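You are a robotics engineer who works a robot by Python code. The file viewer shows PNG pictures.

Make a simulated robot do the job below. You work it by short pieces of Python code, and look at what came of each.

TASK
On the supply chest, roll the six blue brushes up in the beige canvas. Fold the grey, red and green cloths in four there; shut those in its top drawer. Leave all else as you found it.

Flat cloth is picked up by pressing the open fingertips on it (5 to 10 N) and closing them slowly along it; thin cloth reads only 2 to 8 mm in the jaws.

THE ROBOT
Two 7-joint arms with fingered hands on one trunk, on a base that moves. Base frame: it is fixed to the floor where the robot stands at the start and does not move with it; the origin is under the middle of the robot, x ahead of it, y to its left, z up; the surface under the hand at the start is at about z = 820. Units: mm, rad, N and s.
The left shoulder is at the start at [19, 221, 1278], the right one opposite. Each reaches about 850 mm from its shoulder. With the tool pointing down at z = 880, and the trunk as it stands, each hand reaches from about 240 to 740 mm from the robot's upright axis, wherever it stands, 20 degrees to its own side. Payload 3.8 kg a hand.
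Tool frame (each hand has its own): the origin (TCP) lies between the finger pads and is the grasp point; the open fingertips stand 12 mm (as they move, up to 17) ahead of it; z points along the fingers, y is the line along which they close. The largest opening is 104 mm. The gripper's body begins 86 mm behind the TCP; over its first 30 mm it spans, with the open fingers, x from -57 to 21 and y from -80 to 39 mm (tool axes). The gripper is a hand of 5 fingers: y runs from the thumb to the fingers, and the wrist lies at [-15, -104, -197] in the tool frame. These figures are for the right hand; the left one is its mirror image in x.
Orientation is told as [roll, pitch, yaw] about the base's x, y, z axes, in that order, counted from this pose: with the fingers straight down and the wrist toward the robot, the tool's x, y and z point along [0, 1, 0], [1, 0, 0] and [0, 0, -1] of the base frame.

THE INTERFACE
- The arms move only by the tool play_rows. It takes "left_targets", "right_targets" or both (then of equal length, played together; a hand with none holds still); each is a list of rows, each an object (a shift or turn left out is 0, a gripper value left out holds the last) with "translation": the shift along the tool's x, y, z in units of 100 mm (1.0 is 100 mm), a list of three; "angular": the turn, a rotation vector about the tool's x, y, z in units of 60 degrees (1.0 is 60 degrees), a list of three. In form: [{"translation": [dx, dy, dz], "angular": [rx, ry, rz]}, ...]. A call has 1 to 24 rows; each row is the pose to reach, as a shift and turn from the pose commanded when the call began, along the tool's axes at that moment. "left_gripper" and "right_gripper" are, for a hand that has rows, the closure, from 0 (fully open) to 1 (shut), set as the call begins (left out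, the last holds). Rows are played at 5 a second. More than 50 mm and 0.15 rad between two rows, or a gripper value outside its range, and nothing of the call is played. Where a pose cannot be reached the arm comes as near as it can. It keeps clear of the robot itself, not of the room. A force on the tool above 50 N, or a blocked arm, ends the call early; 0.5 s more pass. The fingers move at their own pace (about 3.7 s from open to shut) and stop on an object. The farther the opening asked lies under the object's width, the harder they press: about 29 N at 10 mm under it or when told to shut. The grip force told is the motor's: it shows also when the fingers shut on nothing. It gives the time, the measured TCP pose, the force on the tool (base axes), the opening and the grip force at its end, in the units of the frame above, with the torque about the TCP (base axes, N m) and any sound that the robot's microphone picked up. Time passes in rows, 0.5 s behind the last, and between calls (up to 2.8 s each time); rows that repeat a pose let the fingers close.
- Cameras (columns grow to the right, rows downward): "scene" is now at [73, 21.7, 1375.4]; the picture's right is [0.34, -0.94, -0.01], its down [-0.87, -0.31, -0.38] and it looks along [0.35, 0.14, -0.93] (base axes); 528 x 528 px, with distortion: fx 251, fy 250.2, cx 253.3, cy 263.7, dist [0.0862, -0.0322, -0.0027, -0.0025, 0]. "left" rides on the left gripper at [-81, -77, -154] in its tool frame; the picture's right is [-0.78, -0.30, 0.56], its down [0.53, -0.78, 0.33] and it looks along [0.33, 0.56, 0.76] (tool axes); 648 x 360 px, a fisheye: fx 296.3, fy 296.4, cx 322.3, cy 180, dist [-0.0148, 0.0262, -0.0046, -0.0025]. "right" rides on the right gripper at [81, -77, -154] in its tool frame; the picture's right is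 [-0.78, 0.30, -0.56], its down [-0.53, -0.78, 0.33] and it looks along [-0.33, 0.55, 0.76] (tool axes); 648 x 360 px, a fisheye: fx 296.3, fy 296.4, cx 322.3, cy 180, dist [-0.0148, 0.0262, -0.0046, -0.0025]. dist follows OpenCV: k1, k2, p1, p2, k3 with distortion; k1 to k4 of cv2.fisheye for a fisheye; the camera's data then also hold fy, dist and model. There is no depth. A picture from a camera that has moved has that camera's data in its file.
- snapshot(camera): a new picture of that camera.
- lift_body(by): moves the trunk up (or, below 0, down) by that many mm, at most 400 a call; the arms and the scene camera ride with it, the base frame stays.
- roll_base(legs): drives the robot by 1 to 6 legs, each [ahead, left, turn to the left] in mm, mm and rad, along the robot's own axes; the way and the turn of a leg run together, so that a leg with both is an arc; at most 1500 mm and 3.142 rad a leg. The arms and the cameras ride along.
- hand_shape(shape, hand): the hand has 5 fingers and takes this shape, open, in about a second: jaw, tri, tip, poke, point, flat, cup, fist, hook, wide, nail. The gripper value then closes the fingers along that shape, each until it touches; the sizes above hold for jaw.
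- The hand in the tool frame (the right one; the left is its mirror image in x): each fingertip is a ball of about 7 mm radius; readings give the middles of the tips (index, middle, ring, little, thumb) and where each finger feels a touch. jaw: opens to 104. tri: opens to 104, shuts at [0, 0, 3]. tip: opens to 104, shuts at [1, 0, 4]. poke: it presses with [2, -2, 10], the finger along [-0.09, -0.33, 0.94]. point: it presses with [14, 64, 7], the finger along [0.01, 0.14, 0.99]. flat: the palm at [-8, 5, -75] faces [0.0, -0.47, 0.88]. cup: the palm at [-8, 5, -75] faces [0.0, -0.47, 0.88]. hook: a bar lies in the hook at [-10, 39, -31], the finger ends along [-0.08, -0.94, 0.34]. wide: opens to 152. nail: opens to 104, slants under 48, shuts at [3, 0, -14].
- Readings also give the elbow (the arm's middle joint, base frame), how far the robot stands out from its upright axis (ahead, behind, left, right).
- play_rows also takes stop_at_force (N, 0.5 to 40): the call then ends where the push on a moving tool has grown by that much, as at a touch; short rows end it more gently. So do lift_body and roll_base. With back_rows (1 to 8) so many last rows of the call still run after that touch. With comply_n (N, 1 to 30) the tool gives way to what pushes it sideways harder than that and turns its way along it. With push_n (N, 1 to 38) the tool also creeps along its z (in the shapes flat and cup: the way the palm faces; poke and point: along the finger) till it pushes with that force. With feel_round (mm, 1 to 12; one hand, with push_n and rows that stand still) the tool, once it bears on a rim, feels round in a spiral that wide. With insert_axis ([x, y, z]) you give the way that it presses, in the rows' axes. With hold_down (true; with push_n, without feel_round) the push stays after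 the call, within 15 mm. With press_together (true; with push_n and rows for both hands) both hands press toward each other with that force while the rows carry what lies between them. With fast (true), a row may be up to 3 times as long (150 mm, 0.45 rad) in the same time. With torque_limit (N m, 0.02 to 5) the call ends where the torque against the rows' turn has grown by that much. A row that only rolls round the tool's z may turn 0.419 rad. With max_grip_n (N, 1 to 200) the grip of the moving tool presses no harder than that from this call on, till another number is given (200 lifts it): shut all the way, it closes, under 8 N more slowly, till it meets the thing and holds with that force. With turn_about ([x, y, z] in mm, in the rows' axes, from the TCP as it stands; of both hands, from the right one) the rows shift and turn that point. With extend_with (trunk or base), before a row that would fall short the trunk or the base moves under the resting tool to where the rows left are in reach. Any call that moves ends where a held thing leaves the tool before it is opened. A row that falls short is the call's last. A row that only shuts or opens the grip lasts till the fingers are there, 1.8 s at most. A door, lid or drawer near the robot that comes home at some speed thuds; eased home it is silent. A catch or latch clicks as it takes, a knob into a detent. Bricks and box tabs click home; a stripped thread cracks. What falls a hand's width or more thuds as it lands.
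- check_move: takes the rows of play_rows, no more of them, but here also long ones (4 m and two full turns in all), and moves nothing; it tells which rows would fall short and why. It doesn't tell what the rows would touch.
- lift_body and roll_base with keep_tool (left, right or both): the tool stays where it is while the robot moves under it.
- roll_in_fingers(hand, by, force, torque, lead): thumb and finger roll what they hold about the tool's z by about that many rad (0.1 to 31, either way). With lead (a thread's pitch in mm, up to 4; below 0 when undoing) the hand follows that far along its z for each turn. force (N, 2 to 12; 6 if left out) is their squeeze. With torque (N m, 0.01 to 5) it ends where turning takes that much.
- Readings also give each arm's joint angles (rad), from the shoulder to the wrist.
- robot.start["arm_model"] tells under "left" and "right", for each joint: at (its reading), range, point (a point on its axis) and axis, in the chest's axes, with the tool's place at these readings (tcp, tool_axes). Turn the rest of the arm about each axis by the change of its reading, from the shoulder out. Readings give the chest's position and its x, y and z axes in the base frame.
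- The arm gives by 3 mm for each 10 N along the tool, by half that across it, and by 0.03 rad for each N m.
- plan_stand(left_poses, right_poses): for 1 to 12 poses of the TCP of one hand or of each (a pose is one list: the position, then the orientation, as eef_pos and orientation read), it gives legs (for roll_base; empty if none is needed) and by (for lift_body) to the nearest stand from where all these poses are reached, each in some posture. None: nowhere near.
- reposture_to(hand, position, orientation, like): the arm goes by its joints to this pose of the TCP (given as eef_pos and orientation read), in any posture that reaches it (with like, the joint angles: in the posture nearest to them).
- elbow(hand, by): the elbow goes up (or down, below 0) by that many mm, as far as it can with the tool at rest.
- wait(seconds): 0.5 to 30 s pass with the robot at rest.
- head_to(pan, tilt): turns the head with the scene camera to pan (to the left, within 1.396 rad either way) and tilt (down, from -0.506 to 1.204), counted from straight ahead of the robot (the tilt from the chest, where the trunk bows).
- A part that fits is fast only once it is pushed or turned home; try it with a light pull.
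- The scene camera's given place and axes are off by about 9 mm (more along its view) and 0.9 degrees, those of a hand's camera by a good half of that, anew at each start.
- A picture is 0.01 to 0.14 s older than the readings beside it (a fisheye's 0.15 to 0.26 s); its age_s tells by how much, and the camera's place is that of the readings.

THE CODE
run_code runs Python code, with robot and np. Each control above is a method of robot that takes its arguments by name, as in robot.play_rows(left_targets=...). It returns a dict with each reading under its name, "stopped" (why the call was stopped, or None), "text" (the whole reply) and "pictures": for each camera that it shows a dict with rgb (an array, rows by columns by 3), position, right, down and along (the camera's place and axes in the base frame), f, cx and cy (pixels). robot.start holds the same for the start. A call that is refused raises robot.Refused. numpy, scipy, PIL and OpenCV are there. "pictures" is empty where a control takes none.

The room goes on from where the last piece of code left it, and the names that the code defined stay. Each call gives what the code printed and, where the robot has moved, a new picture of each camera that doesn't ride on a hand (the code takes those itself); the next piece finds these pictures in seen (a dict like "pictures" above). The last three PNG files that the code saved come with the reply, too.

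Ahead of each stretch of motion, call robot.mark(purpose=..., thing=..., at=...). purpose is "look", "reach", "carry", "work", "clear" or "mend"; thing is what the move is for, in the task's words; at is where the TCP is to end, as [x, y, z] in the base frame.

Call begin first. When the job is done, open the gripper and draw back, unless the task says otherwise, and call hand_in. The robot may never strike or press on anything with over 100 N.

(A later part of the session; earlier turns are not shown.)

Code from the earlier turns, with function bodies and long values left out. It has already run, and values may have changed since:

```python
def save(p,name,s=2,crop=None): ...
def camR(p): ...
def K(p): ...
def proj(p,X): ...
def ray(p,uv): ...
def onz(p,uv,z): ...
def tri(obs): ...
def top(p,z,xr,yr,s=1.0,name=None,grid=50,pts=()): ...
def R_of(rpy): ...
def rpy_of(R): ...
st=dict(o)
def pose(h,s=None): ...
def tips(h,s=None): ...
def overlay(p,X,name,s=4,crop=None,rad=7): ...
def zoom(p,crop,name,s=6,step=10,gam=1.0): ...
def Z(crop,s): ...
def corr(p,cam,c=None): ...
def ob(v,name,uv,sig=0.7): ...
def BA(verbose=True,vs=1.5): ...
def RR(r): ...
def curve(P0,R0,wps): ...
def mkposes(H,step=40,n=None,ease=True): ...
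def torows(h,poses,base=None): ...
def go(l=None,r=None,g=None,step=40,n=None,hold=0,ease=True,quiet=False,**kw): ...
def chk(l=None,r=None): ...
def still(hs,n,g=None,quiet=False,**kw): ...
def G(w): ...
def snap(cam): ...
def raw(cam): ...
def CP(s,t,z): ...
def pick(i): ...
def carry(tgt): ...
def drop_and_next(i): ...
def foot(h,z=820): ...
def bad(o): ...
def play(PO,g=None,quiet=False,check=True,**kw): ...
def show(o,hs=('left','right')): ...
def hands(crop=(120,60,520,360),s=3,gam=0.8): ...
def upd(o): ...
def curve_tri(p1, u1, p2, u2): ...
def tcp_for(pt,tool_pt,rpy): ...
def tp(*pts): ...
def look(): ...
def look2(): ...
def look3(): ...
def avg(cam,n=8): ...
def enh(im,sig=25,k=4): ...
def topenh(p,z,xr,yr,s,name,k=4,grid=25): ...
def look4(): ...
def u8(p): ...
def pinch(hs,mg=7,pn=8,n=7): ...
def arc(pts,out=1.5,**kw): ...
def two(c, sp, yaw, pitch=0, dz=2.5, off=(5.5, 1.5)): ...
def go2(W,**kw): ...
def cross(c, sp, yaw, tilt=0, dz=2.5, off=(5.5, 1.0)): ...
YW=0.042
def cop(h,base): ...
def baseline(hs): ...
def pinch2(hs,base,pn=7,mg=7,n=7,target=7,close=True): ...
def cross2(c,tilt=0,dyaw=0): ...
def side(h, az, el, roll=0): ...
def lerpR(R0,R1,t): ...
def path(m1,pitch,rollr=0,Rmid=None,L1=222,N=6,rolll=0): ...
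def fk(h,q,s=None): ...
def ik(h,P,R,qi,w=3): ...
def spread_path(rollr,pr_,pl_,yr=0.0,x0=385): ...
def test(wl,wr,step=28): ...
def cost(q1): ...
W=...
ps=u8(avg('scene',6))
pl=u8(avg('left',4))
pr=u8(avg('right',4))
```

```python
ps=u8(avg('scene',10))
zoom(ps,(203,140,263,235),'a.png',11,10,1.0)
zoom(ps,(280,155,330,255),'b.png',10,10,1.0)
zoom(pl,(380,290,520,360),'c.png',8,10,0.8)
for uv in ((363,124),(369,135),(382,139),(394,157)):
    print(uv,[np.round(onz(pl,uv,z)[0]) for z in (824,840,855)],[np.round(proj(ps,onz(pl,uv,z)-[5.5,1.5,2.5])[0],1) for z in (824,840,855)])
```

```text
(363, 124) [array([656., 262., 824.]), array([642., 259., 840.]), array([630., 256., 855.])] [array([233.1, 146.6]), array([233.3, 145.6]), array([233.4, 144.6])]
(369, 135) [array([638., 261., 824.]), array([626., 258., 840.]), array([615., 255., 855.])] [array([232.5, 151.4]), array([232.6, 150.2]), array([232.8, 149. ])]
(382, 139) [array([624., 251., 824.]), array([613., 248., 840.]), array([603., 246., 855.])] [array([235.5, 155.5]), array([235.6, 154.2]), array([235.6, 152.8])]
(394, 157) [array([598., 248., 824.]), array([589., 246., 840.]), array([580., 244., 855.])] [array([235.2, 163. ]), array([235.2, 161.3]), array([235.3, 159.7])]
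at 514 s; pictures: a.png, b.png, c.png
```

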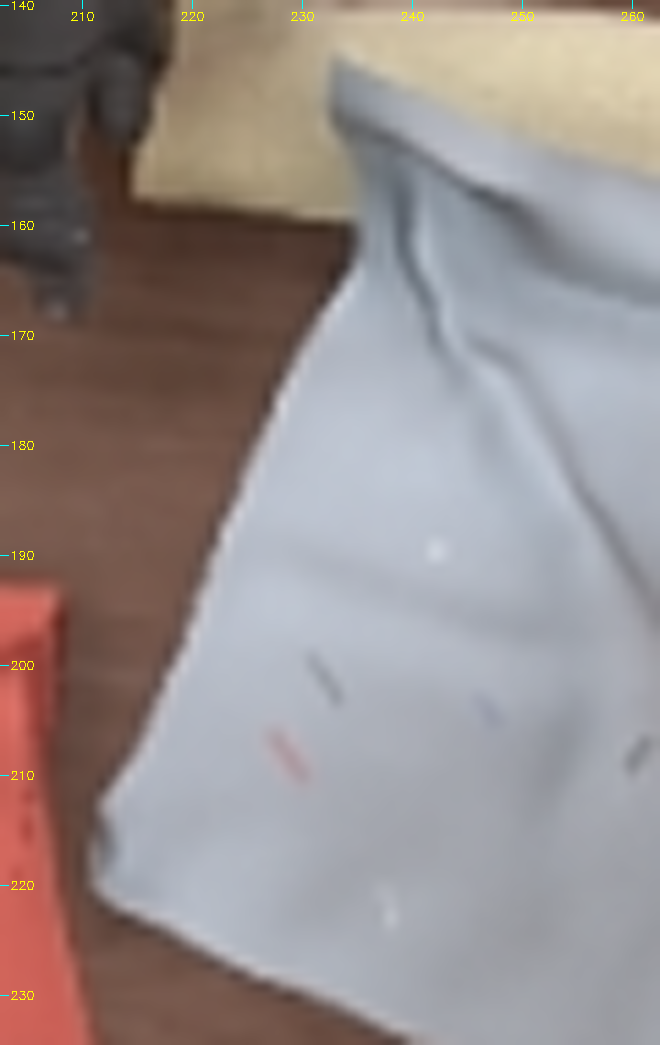

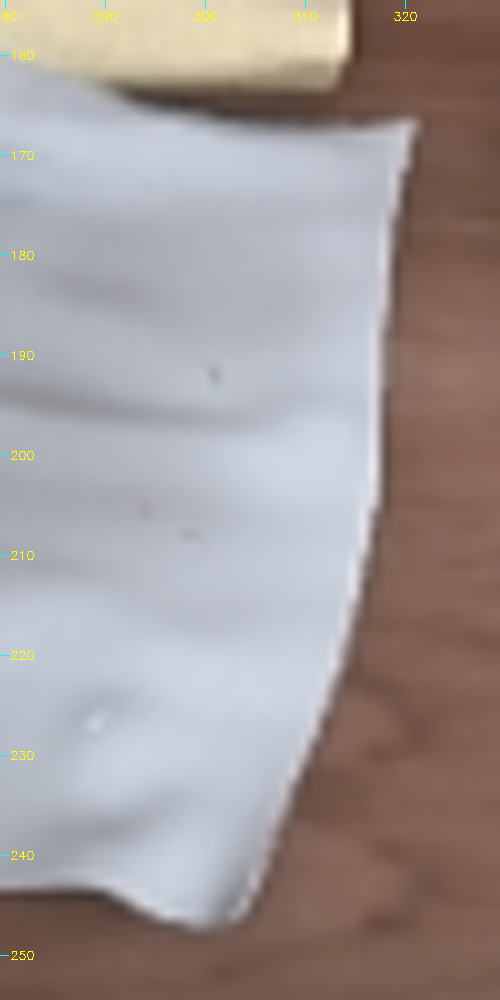

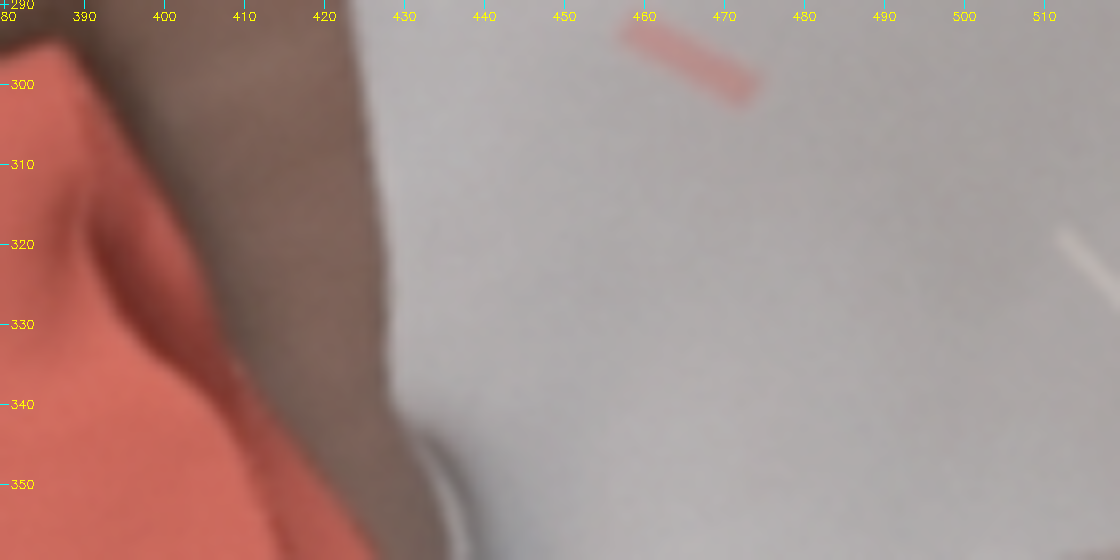

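```python
cg=np.array([502.5,140.5]); YG=-0.2; SPG=224
robot.mark(purpose='reach',thing='grey cloth',at=[480,31,836])
W=[two((*cg,868),SPG,YG,0),two((*cg,848),SPG,YG,0)]
o=go2(W,step=25,g=G(38))
pl=u8(avg('left',3)); pr=u8(avg('right',3))
top(pl,824,(430,600),(180,310),5,'a.png',grid=25,pts=tips('left'))
top(pr,824,(400,570),(-30,100),5,'b.png',grid=25,pts=tips('right'))
```

```text
t 515.7 stopped: None
  left [530.5, 251.7, 850.3] [0.0, 0.002, -0.208] F [0.2, 0.1, -0.1] w 36.4 ff 0.1
  right [480.7, 30.1, 848.2] [0.002, 0.002, -0.197] F [0.2, -0.6, -0.2] w 38.6 ff 0.1
at 516 s; pictures: scene, a.png, b.png
```

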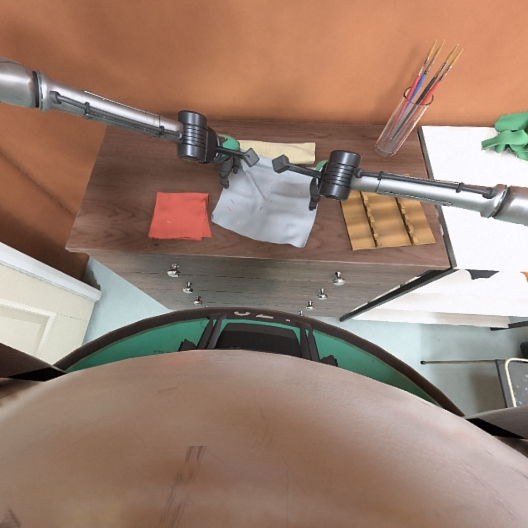

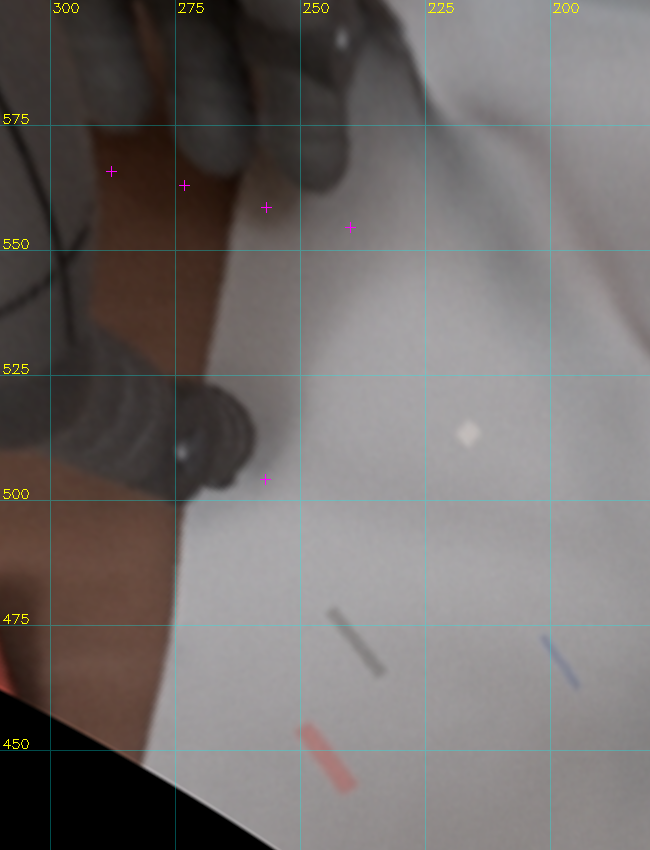

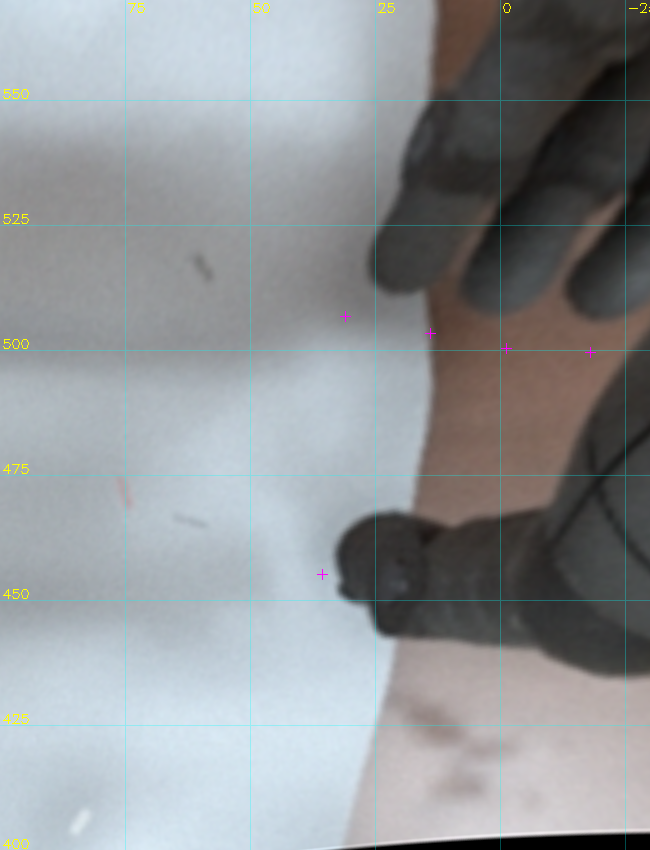

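```python
B=baseline(('left','right'))
cg=np.array([503,142.5])
o=go2([two((*cg,835),SPG,YG,0)],step=10)
o=pinch2(('left','right'),B)
if min(st['left_finger_force'],st['right_finger_force'])<6: o=still(('left','right'),2,push_n=7)
print(st['left_fingertips'],st['right_fingertips'])
robot.mark(purpose='work',thing='grey cloth',at=[478,33,875])
o=go2([two((cg[0]-3,cg[1],875),SPG,YG,0)],step=14)
hands((120,100,520,360),2)
ps=raw('scene'); zoom(ps,(190,130,350,260),'c.png',6,10,1.0)
```

```text
t 516.6 stopped: None
  left [530.8, 253.5, 838.2] [-0.002, 0.003, -0.199] F [0.2, 0.1, 0.0] w 36.4 ff 0.1
  right [480.8, 32.8, 835.3] [-0.007, 0.0, -0.206] F [0.3, -0.4, -0.1] w 38.6 ff 0.1
left z 836.9 cop y 16 x -5 Fz 8.2 dpitch -0.010
right z 831.0 cop y -11 x -11 Fz 7.7 dpitch 0.020
t 519.8 stopped: None
  left [530.7, 253.0, 837.5] [0.0, -0.014, -0.201] F [0.9, -0.9, 7.1] w 0.0 ff 5.7
  right [481.4, 33.6, 831.6] [0.002, 0.012, -0.204] F [-1.0, -0.2, 8.7] w 0.0 ff 6.6
  * left_mean force [-0.35, -0.01, 7.53]
  * right_mean force [1.04, -0.57, 7.07]
t 520.5 stopped: None
  left [530.3, 252.9, 837.6] [-0.002, -0.014, -0.201] F [-1.4, -0.4, 7.4] w 0.0 ff 7.1
  right [480.6, 33.6, 831.6] [0.0, 0.012, -0.204] F [-0.5, 0.0, 6.8] w 0.0 ff 6.8
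  * left_mean force [-1.28, -0.47, 7.64]
  * right_mean force [-0.5, 0.01, 6.9]
[[-6.1, 4.3, 4.7], [10.9, 1.8, 4.2], [28.0, -0.9, 0.9], [42.6, 1.6, -11.5], [1.0, -9.8, 4.3]] [[6.7, 7.2, 4.3], [-11.6, 4.4, 4.5], [-26.7, 0.5, -0.6], [-42.6, 1.6, -13.1], [-0.2, -9.7, 4.1]]
t 521.7 stopped: None
  left [528.1, 254.3, 874.5] [0.003, 0.004, -0.199] F [-0.3, 0.0, -0.4] w 0.0 ff 7.0
  right [477.9, 31.9, 870.0] [-0.007, 0.007, -0.206] F [0.3, -0.3, -0.4] w 0.0 ff 7.2
at 522 s; pictures: scene, a.png, b.png, c.png
```

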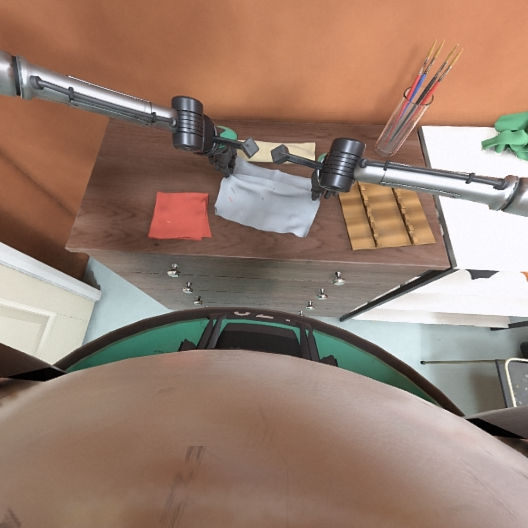

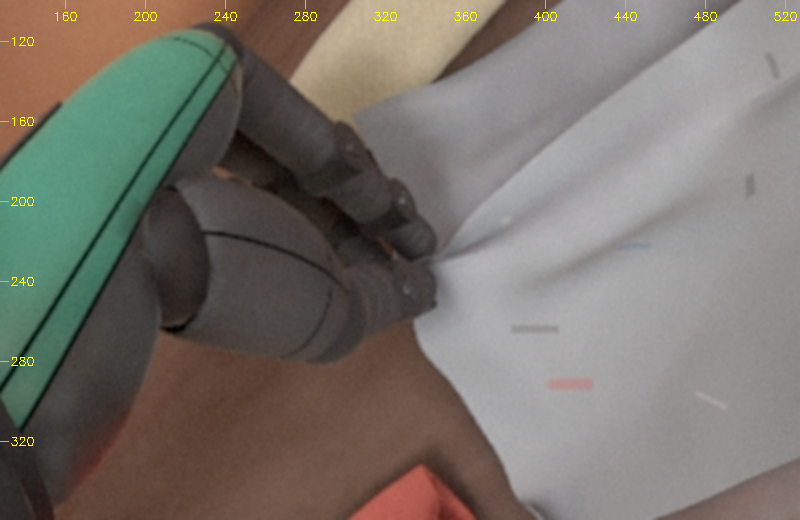

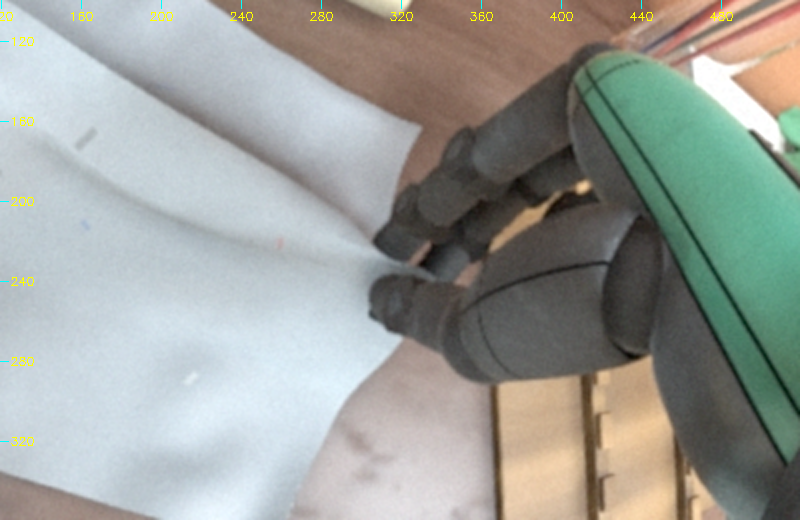

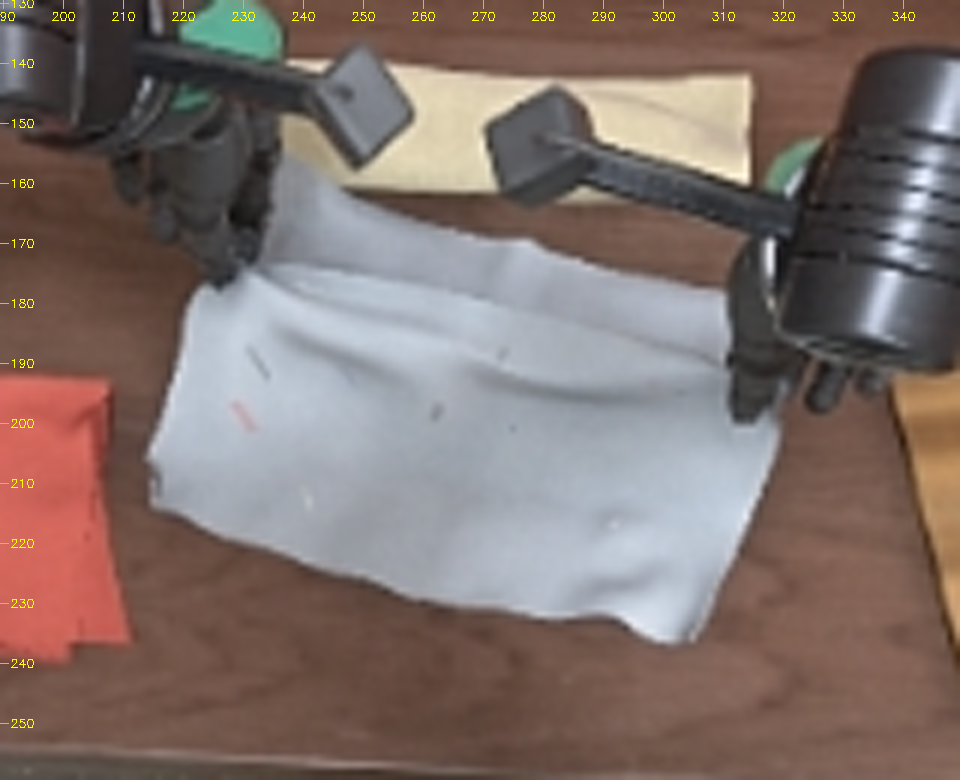

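```python
robot.mark(purpose='work',thing='grey cloth',at=[515,22,985])
o=go2([two((498,140,925),225,-0.12,0),two((512,135,985),227,YW,0)],step=20)
ps=u8(avg('scene',4)); ps=u8(avg('scene',4)); zoom(ps,(190,100,360,240),'c.png',6,10,1.0)
hands((60,60,520,360),2)
```

```text
t 524.5 stopped: None
  left [512.8, 250.1, 986.1] [0.0, 0.0, 0.044] F [0.1, -0.1, -0.5] w 0.0 ff 7.2
  right [516.9, 22.0, 984.4] [0.002, 0.0, 0.043] F [0.1, -0.3, -0.5] w 0.0 ff 6.9
at 526 s; pictures: scene, c.png, a.png, b.png
```

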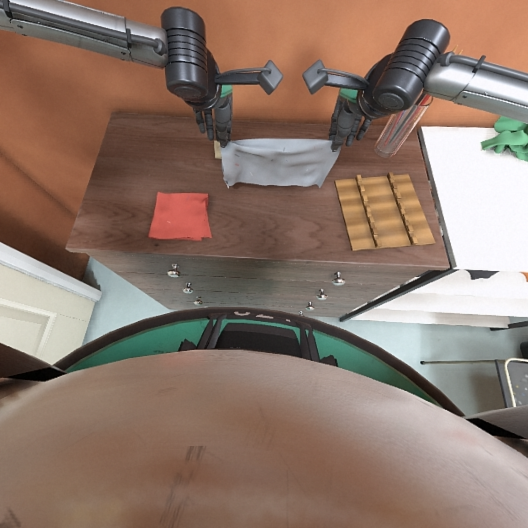

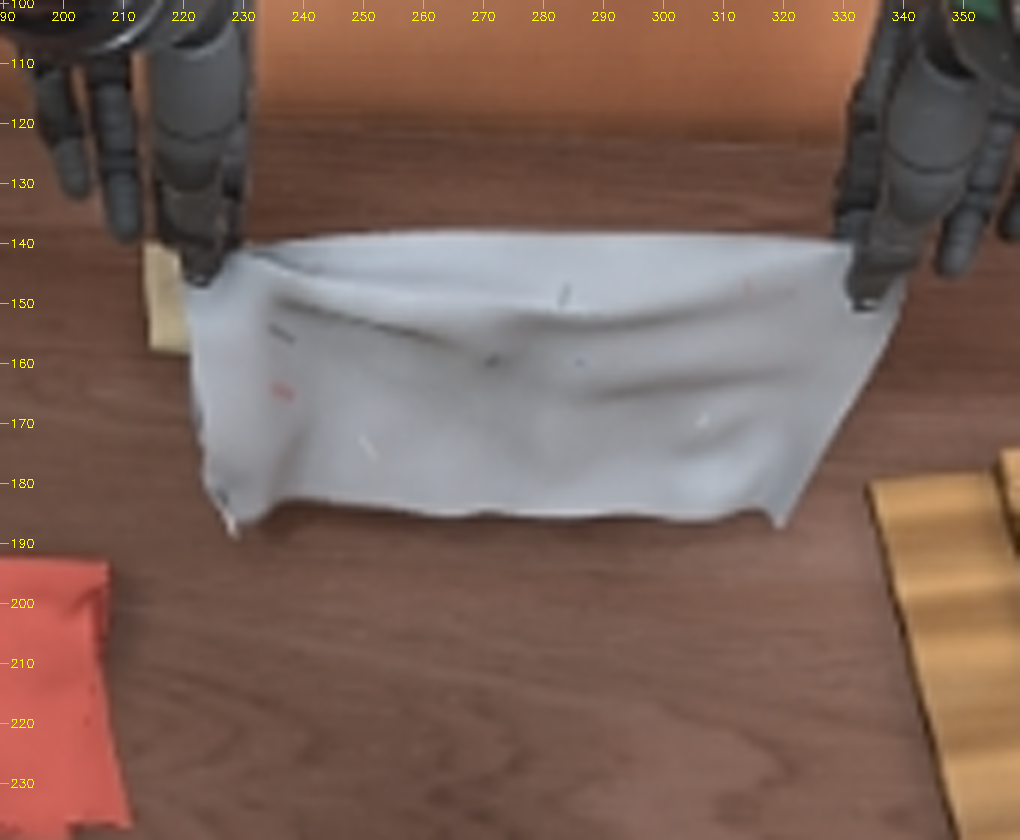

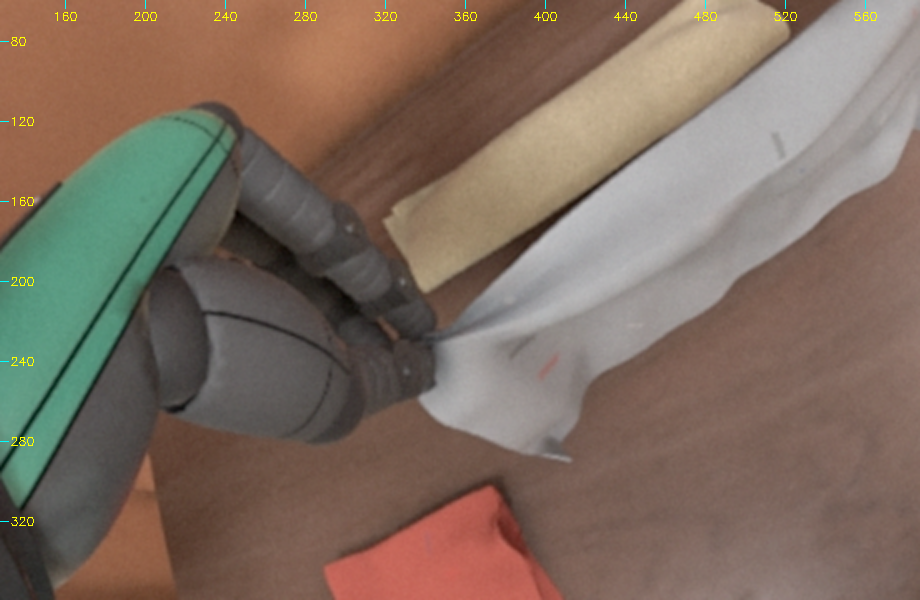

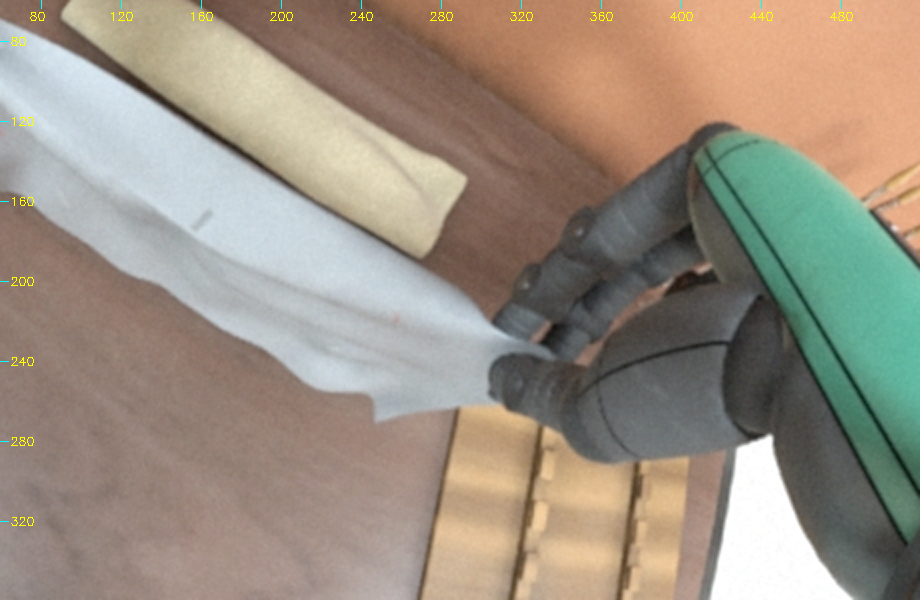

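```python
o=go2([two((512,135,985),231,YW,0)],n=2)
ps=u8(avg('scene',4)); pl=u8(avg('left',4)); pr=u8(avg('right',4))
zoom(ps,(210,130,350,200),'c.png',8,10,1.0); zoom(pl,(320,200,460,310),'a.png',7,10,0.8); zoom(pr,(190,200,330,310),'b.png',7,10,0.9)
print(tri([(ps,(228.5,189)),(pl,(412,290))]),tri([(ps,(319.5,187.5)),(pr,(247,270))]),tri([(ps,(237,182.5)),(pl,(422,250))]),tri([(ps,(316,184.5)),(pr,(244,257))]))
```

```text
t 526.2 stopped: None
  left [512.6, 251.4, 988.0] [-0.002, 0.0, 0.044] F [0.3, -1.1, -0.4] w 0.0 ff 6.8
  right [516.8, 19.7, 985.4] [0.002, 0.0, 0.043] F [0.1, 0.8, -0.6] w 0.0 ff 7.5
(array([468.829, 246.292, 867.885]), [2.944138296163382, 2.944138296163468]) (array([504.02 ,  19.779, 862.314]), [0.44028526695587367, 0.4402852669558163]) (array([503.94 , 228.72 , 851.043]), [0.6489898894750821, 0.64898988947492]) (array([514.534,  27.767, 859.714]), [0.7561369604727451, 0.7561369604728428])
at 527 s; pictures: scene, c.png, a.png, b.png
```

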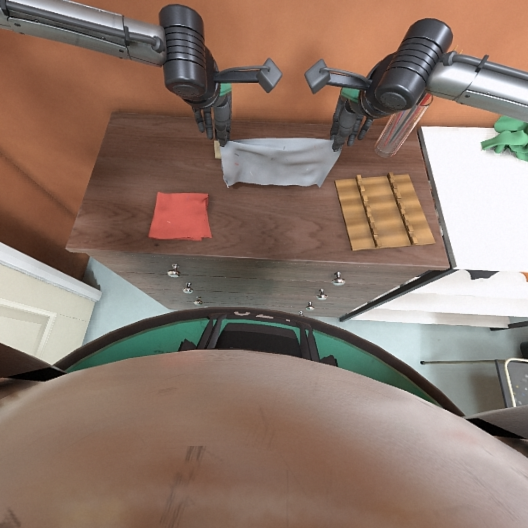

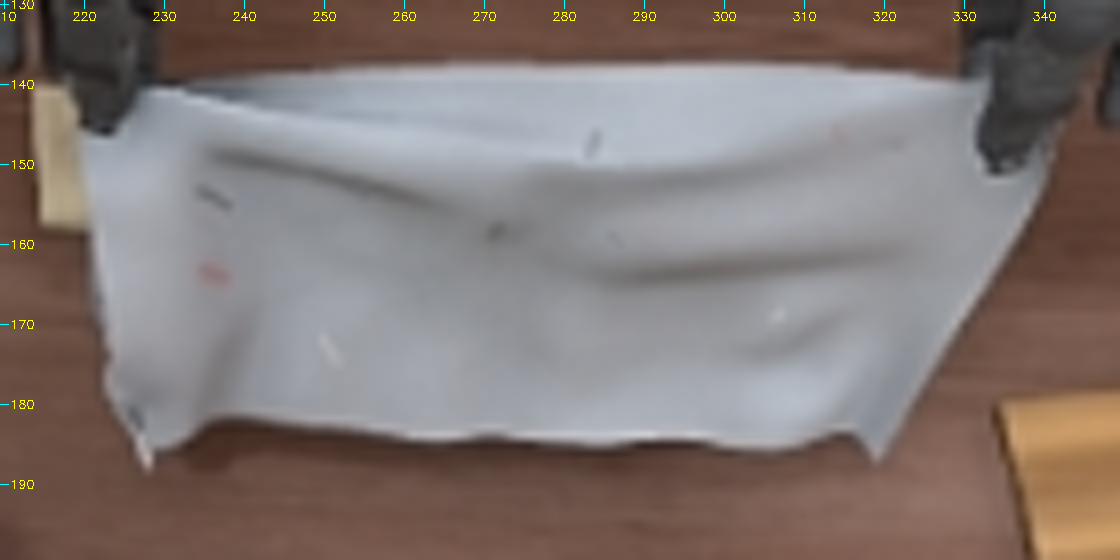

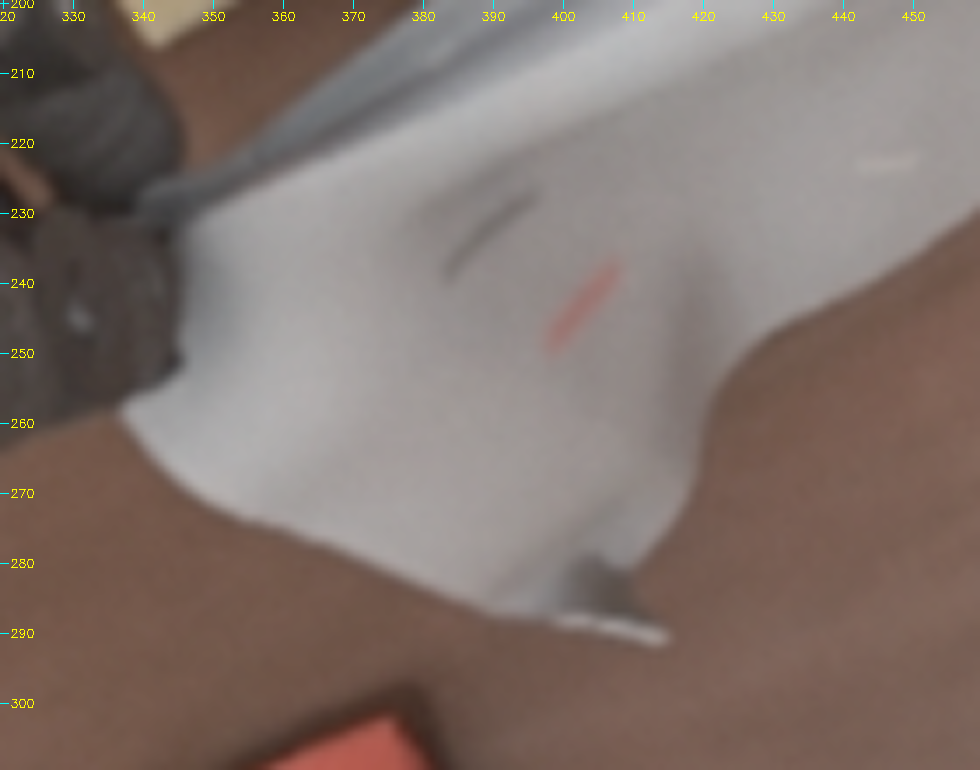

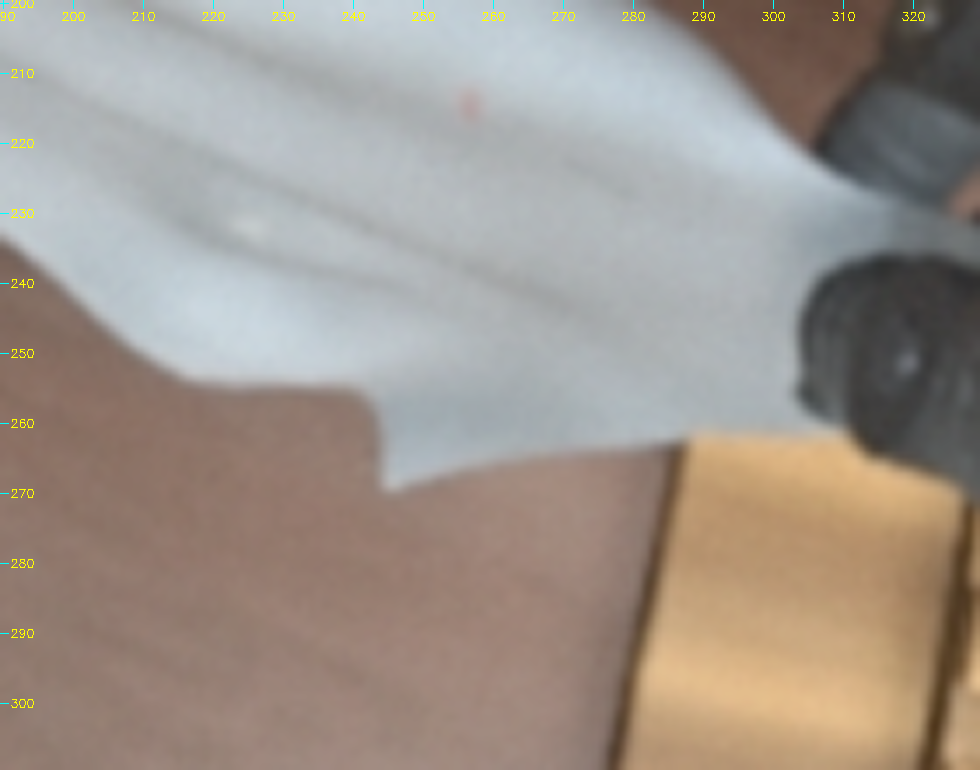

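```python
S1=230.5
robot.mark(purpose='work',thing='grey cloth',at=[372,17,838])
W=[two((528,136,968),S1,YW,0),two((515,135,948),S1,YW,-0.05),two((490,134,933),S1,YW,-0.1),two((460,133,908),S1,YW,-0.18),two((415,131,870),S1,YW,-0.28),two((383,130,846),S1,YW,-0.32),two((370,129,838),S1,YW,-0.32)]
o=go2(W,step=15)
ps=u8(avg('scene',4)); top(ps,824,(330,540),(-20,290),3.5,'c.png',grid=25)
hands((60,40,520,330),2)
```

```text
t 531.0 stopped: None
  left [371.1, 245.6, 840.0] [0.002, -0.323, 0.042] F [0.4, -0.7, 0.0] w 0.0 ff 6.9
  right [374.4, 13.7, 837.8] [0.002, -0.318, 0.042] F [0.0, 0.1, -0.9] w 0.0 ff 6.6
at 531 s; pictures: scene, c.png, a.png, b.png
```

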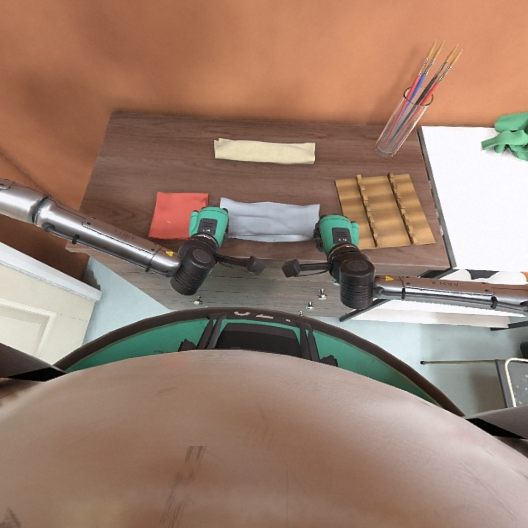

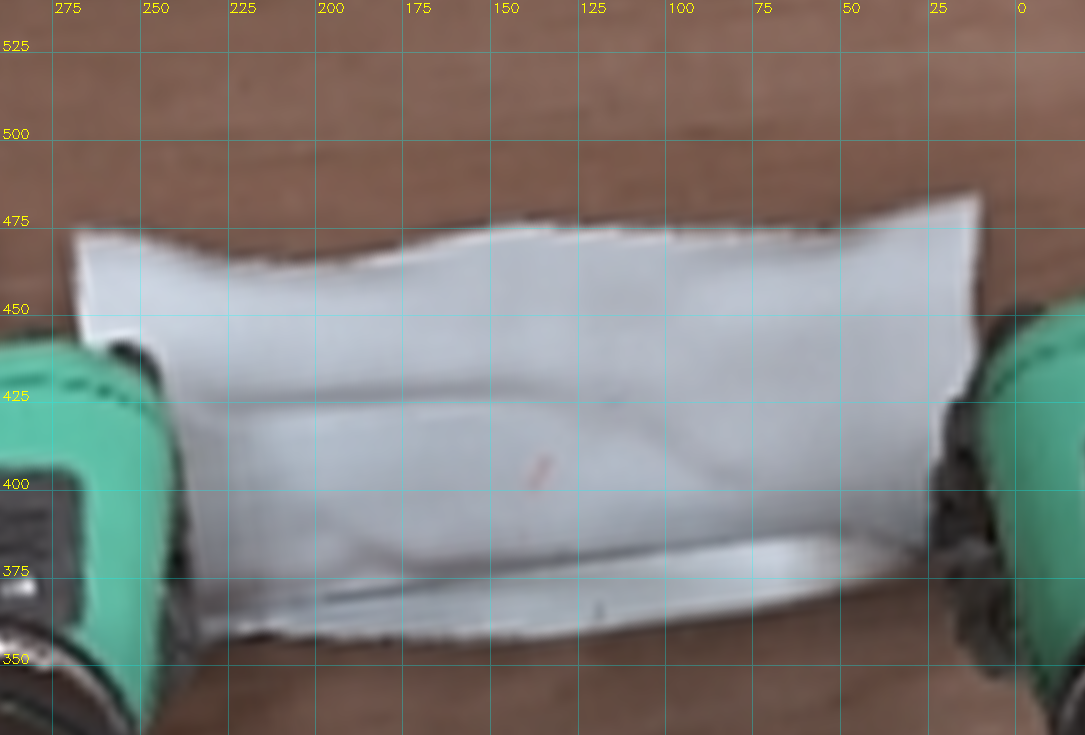

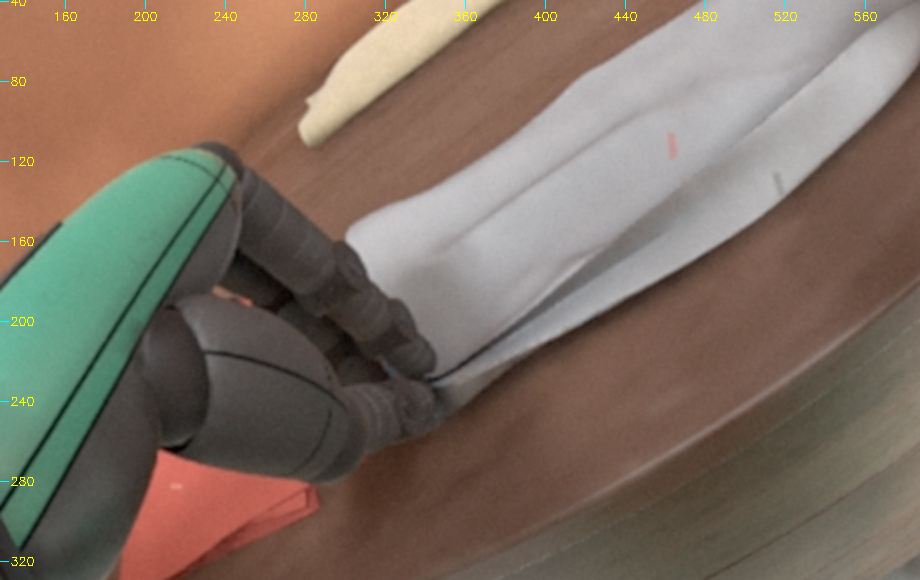

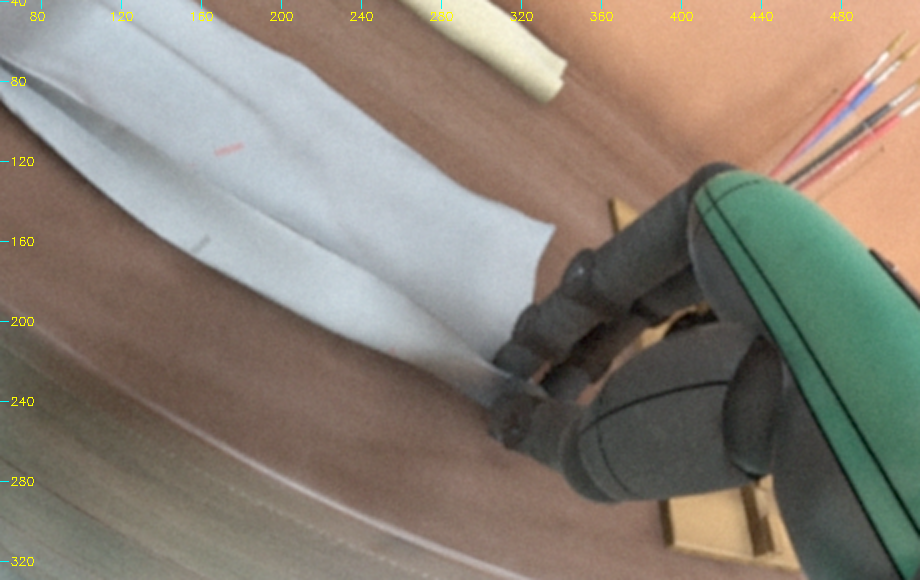

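```python
robot.mark(purpose='clear',thing='grey cloth',at=[390,-10,930])
o=go2([two((355,128,843),S1,YW,-0.32)],n=5,hold=1,g=G(24),quiet=True)
o=go(l=[((352,255,880),[0,-0.25,YW]),((440,275,945),[0,0,-0.6])],r=[((354,3,878),[0,-0.25,YW]),((385,0,940),[0,0,0.6])],step=25)
ps=u8(avg('scene',6)); top(ps,824,(320,530),(-20,290),3.5,'c.png',grid=25)
pl=u8(avg('left',4)); pr=u8(avg('right',4))
zoom(pl,(300,20,648,360),'a.png',3,40,0.8); zoom(pr,(0,20,348,360),'b.png',3,40,0.9)
```

```text
t 535.5 stopped: None
  left [440.6, 275.4, 944.7] [-0.007, 0.004, -0.597] F [-0.1, 0.1, -0.2] w 23.2 ff 0.0
  right [384.5, 0.8, 940.6] [-0.005, -0.005, 0.599] F [0.1, -0.6, -0.4] w 25.1 ff 0.1
at 535 s; pictures: scene, c.png, a.png, b.png
```

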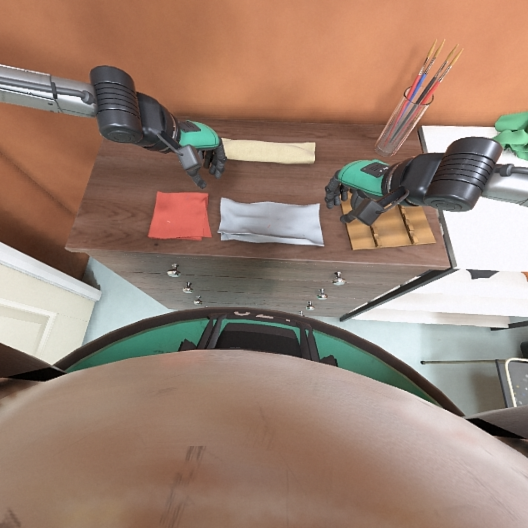

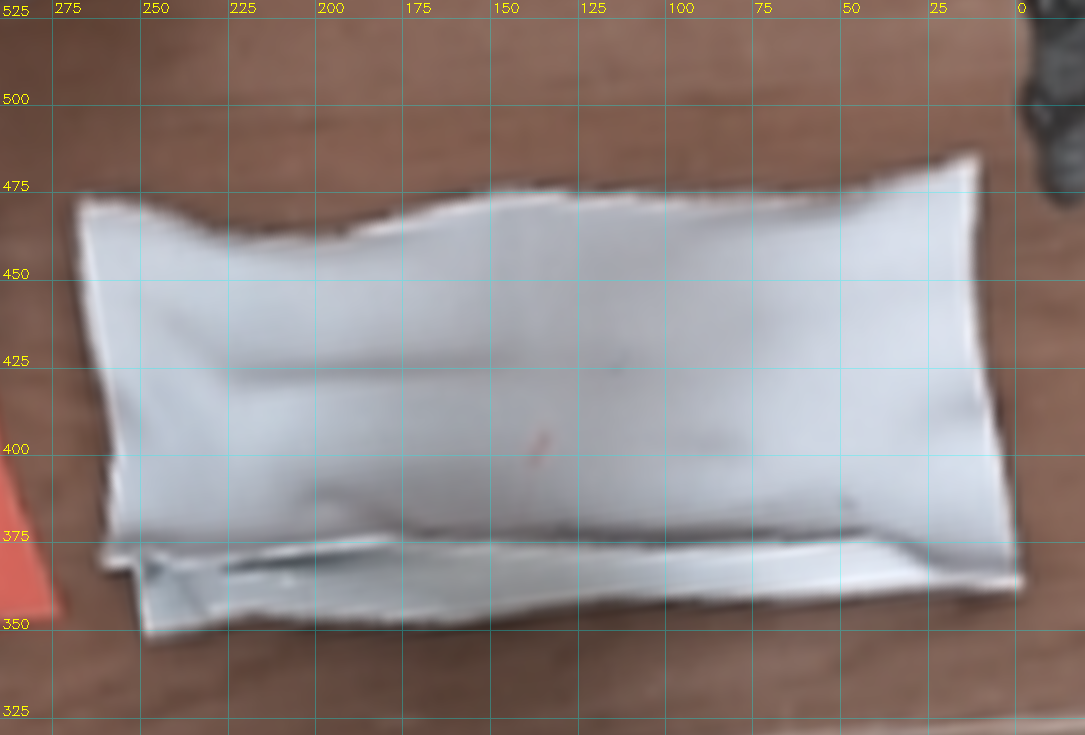

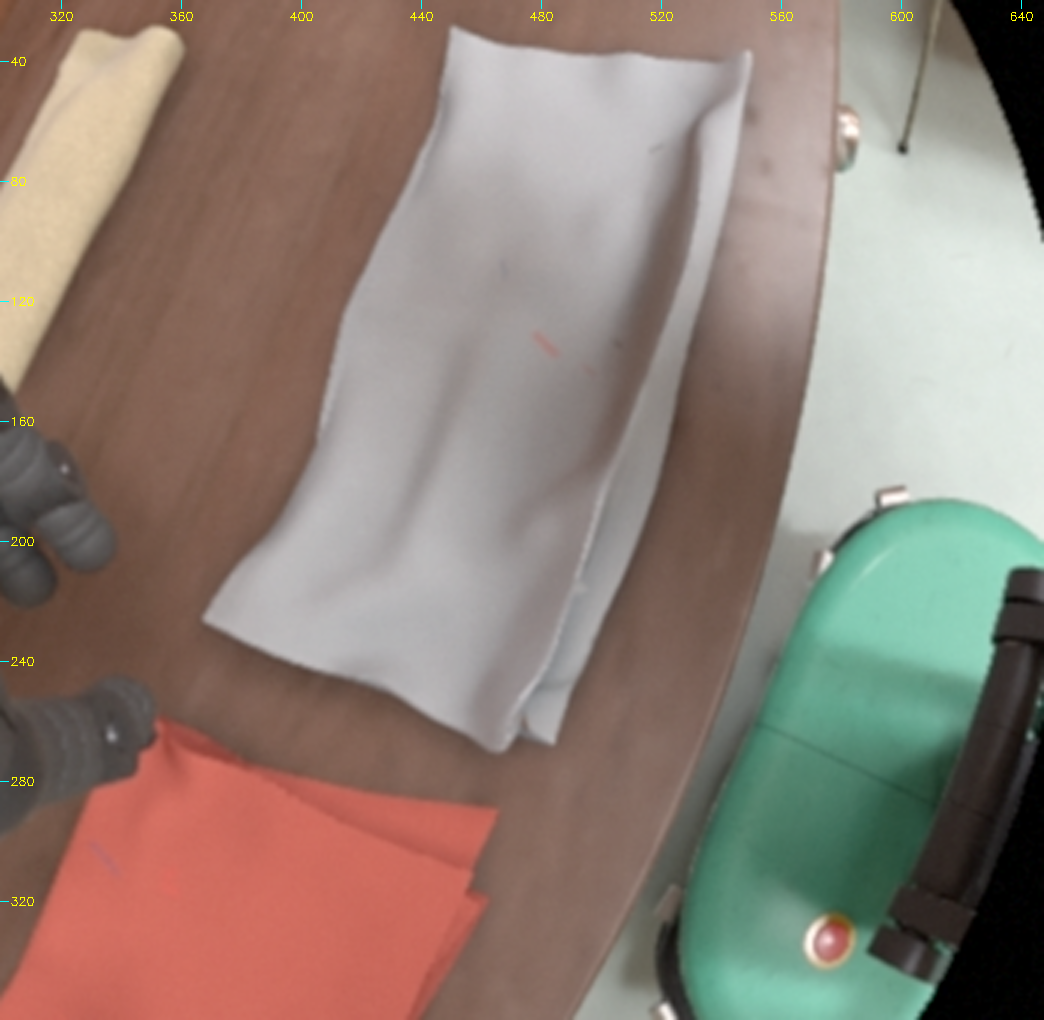

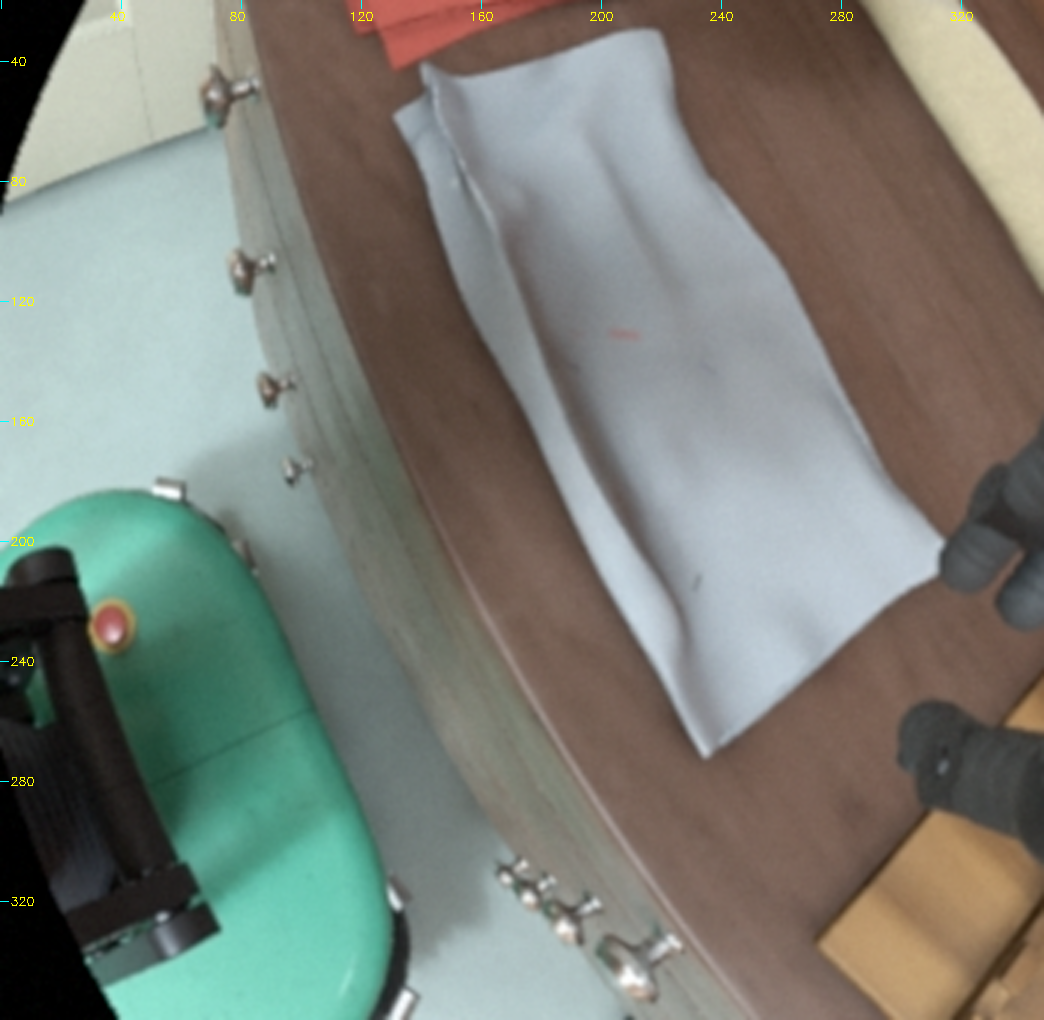

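```python
Yc=0.09; Y2=0.09; SP2=88
robot.mark(purpose='reach',thing='grey cloth',at=[375,124,838])
c2=np.array([418.5,128.5])
o=go(l=[((470,175,915),[0,-0.03,-1.25]),cross2((*c2,870),0.05)[0],cross2((*c2,852),0.05)[0]],r=[((375,85,912),[0,0.03,1.35]),cross2((*c2,870),0.05)[1],cross2((*c2,852),0.05)[1]],step=25,g=G(38))
pl=u8(avg('left',3)); pr=u8(avg('right',3))
top(pl,826,(340,510),(60,220),5,'a.png',grid=25,pts=tips('left'))
top(pr,828,(330,500),(40,200),5,'b.png',grid=25,pts=np.r_[tips('right'),tips('left')-[5.5,1,0]])
```

```text
t 539.4 stopped: None
  left [467.3, 133.7, 854.6] [0.002, -0.052, -1.485] F [0.1, 0.2, -0.2] w 36.0 ff 0.1
  right [374.4, 124.6, 851.8] [0.003, 0.051, 1.66] F [0.4, -0.5, -0.1] w 38.5 ff 0.0
at 539 s; pictures: scene, a.png, b.png
```

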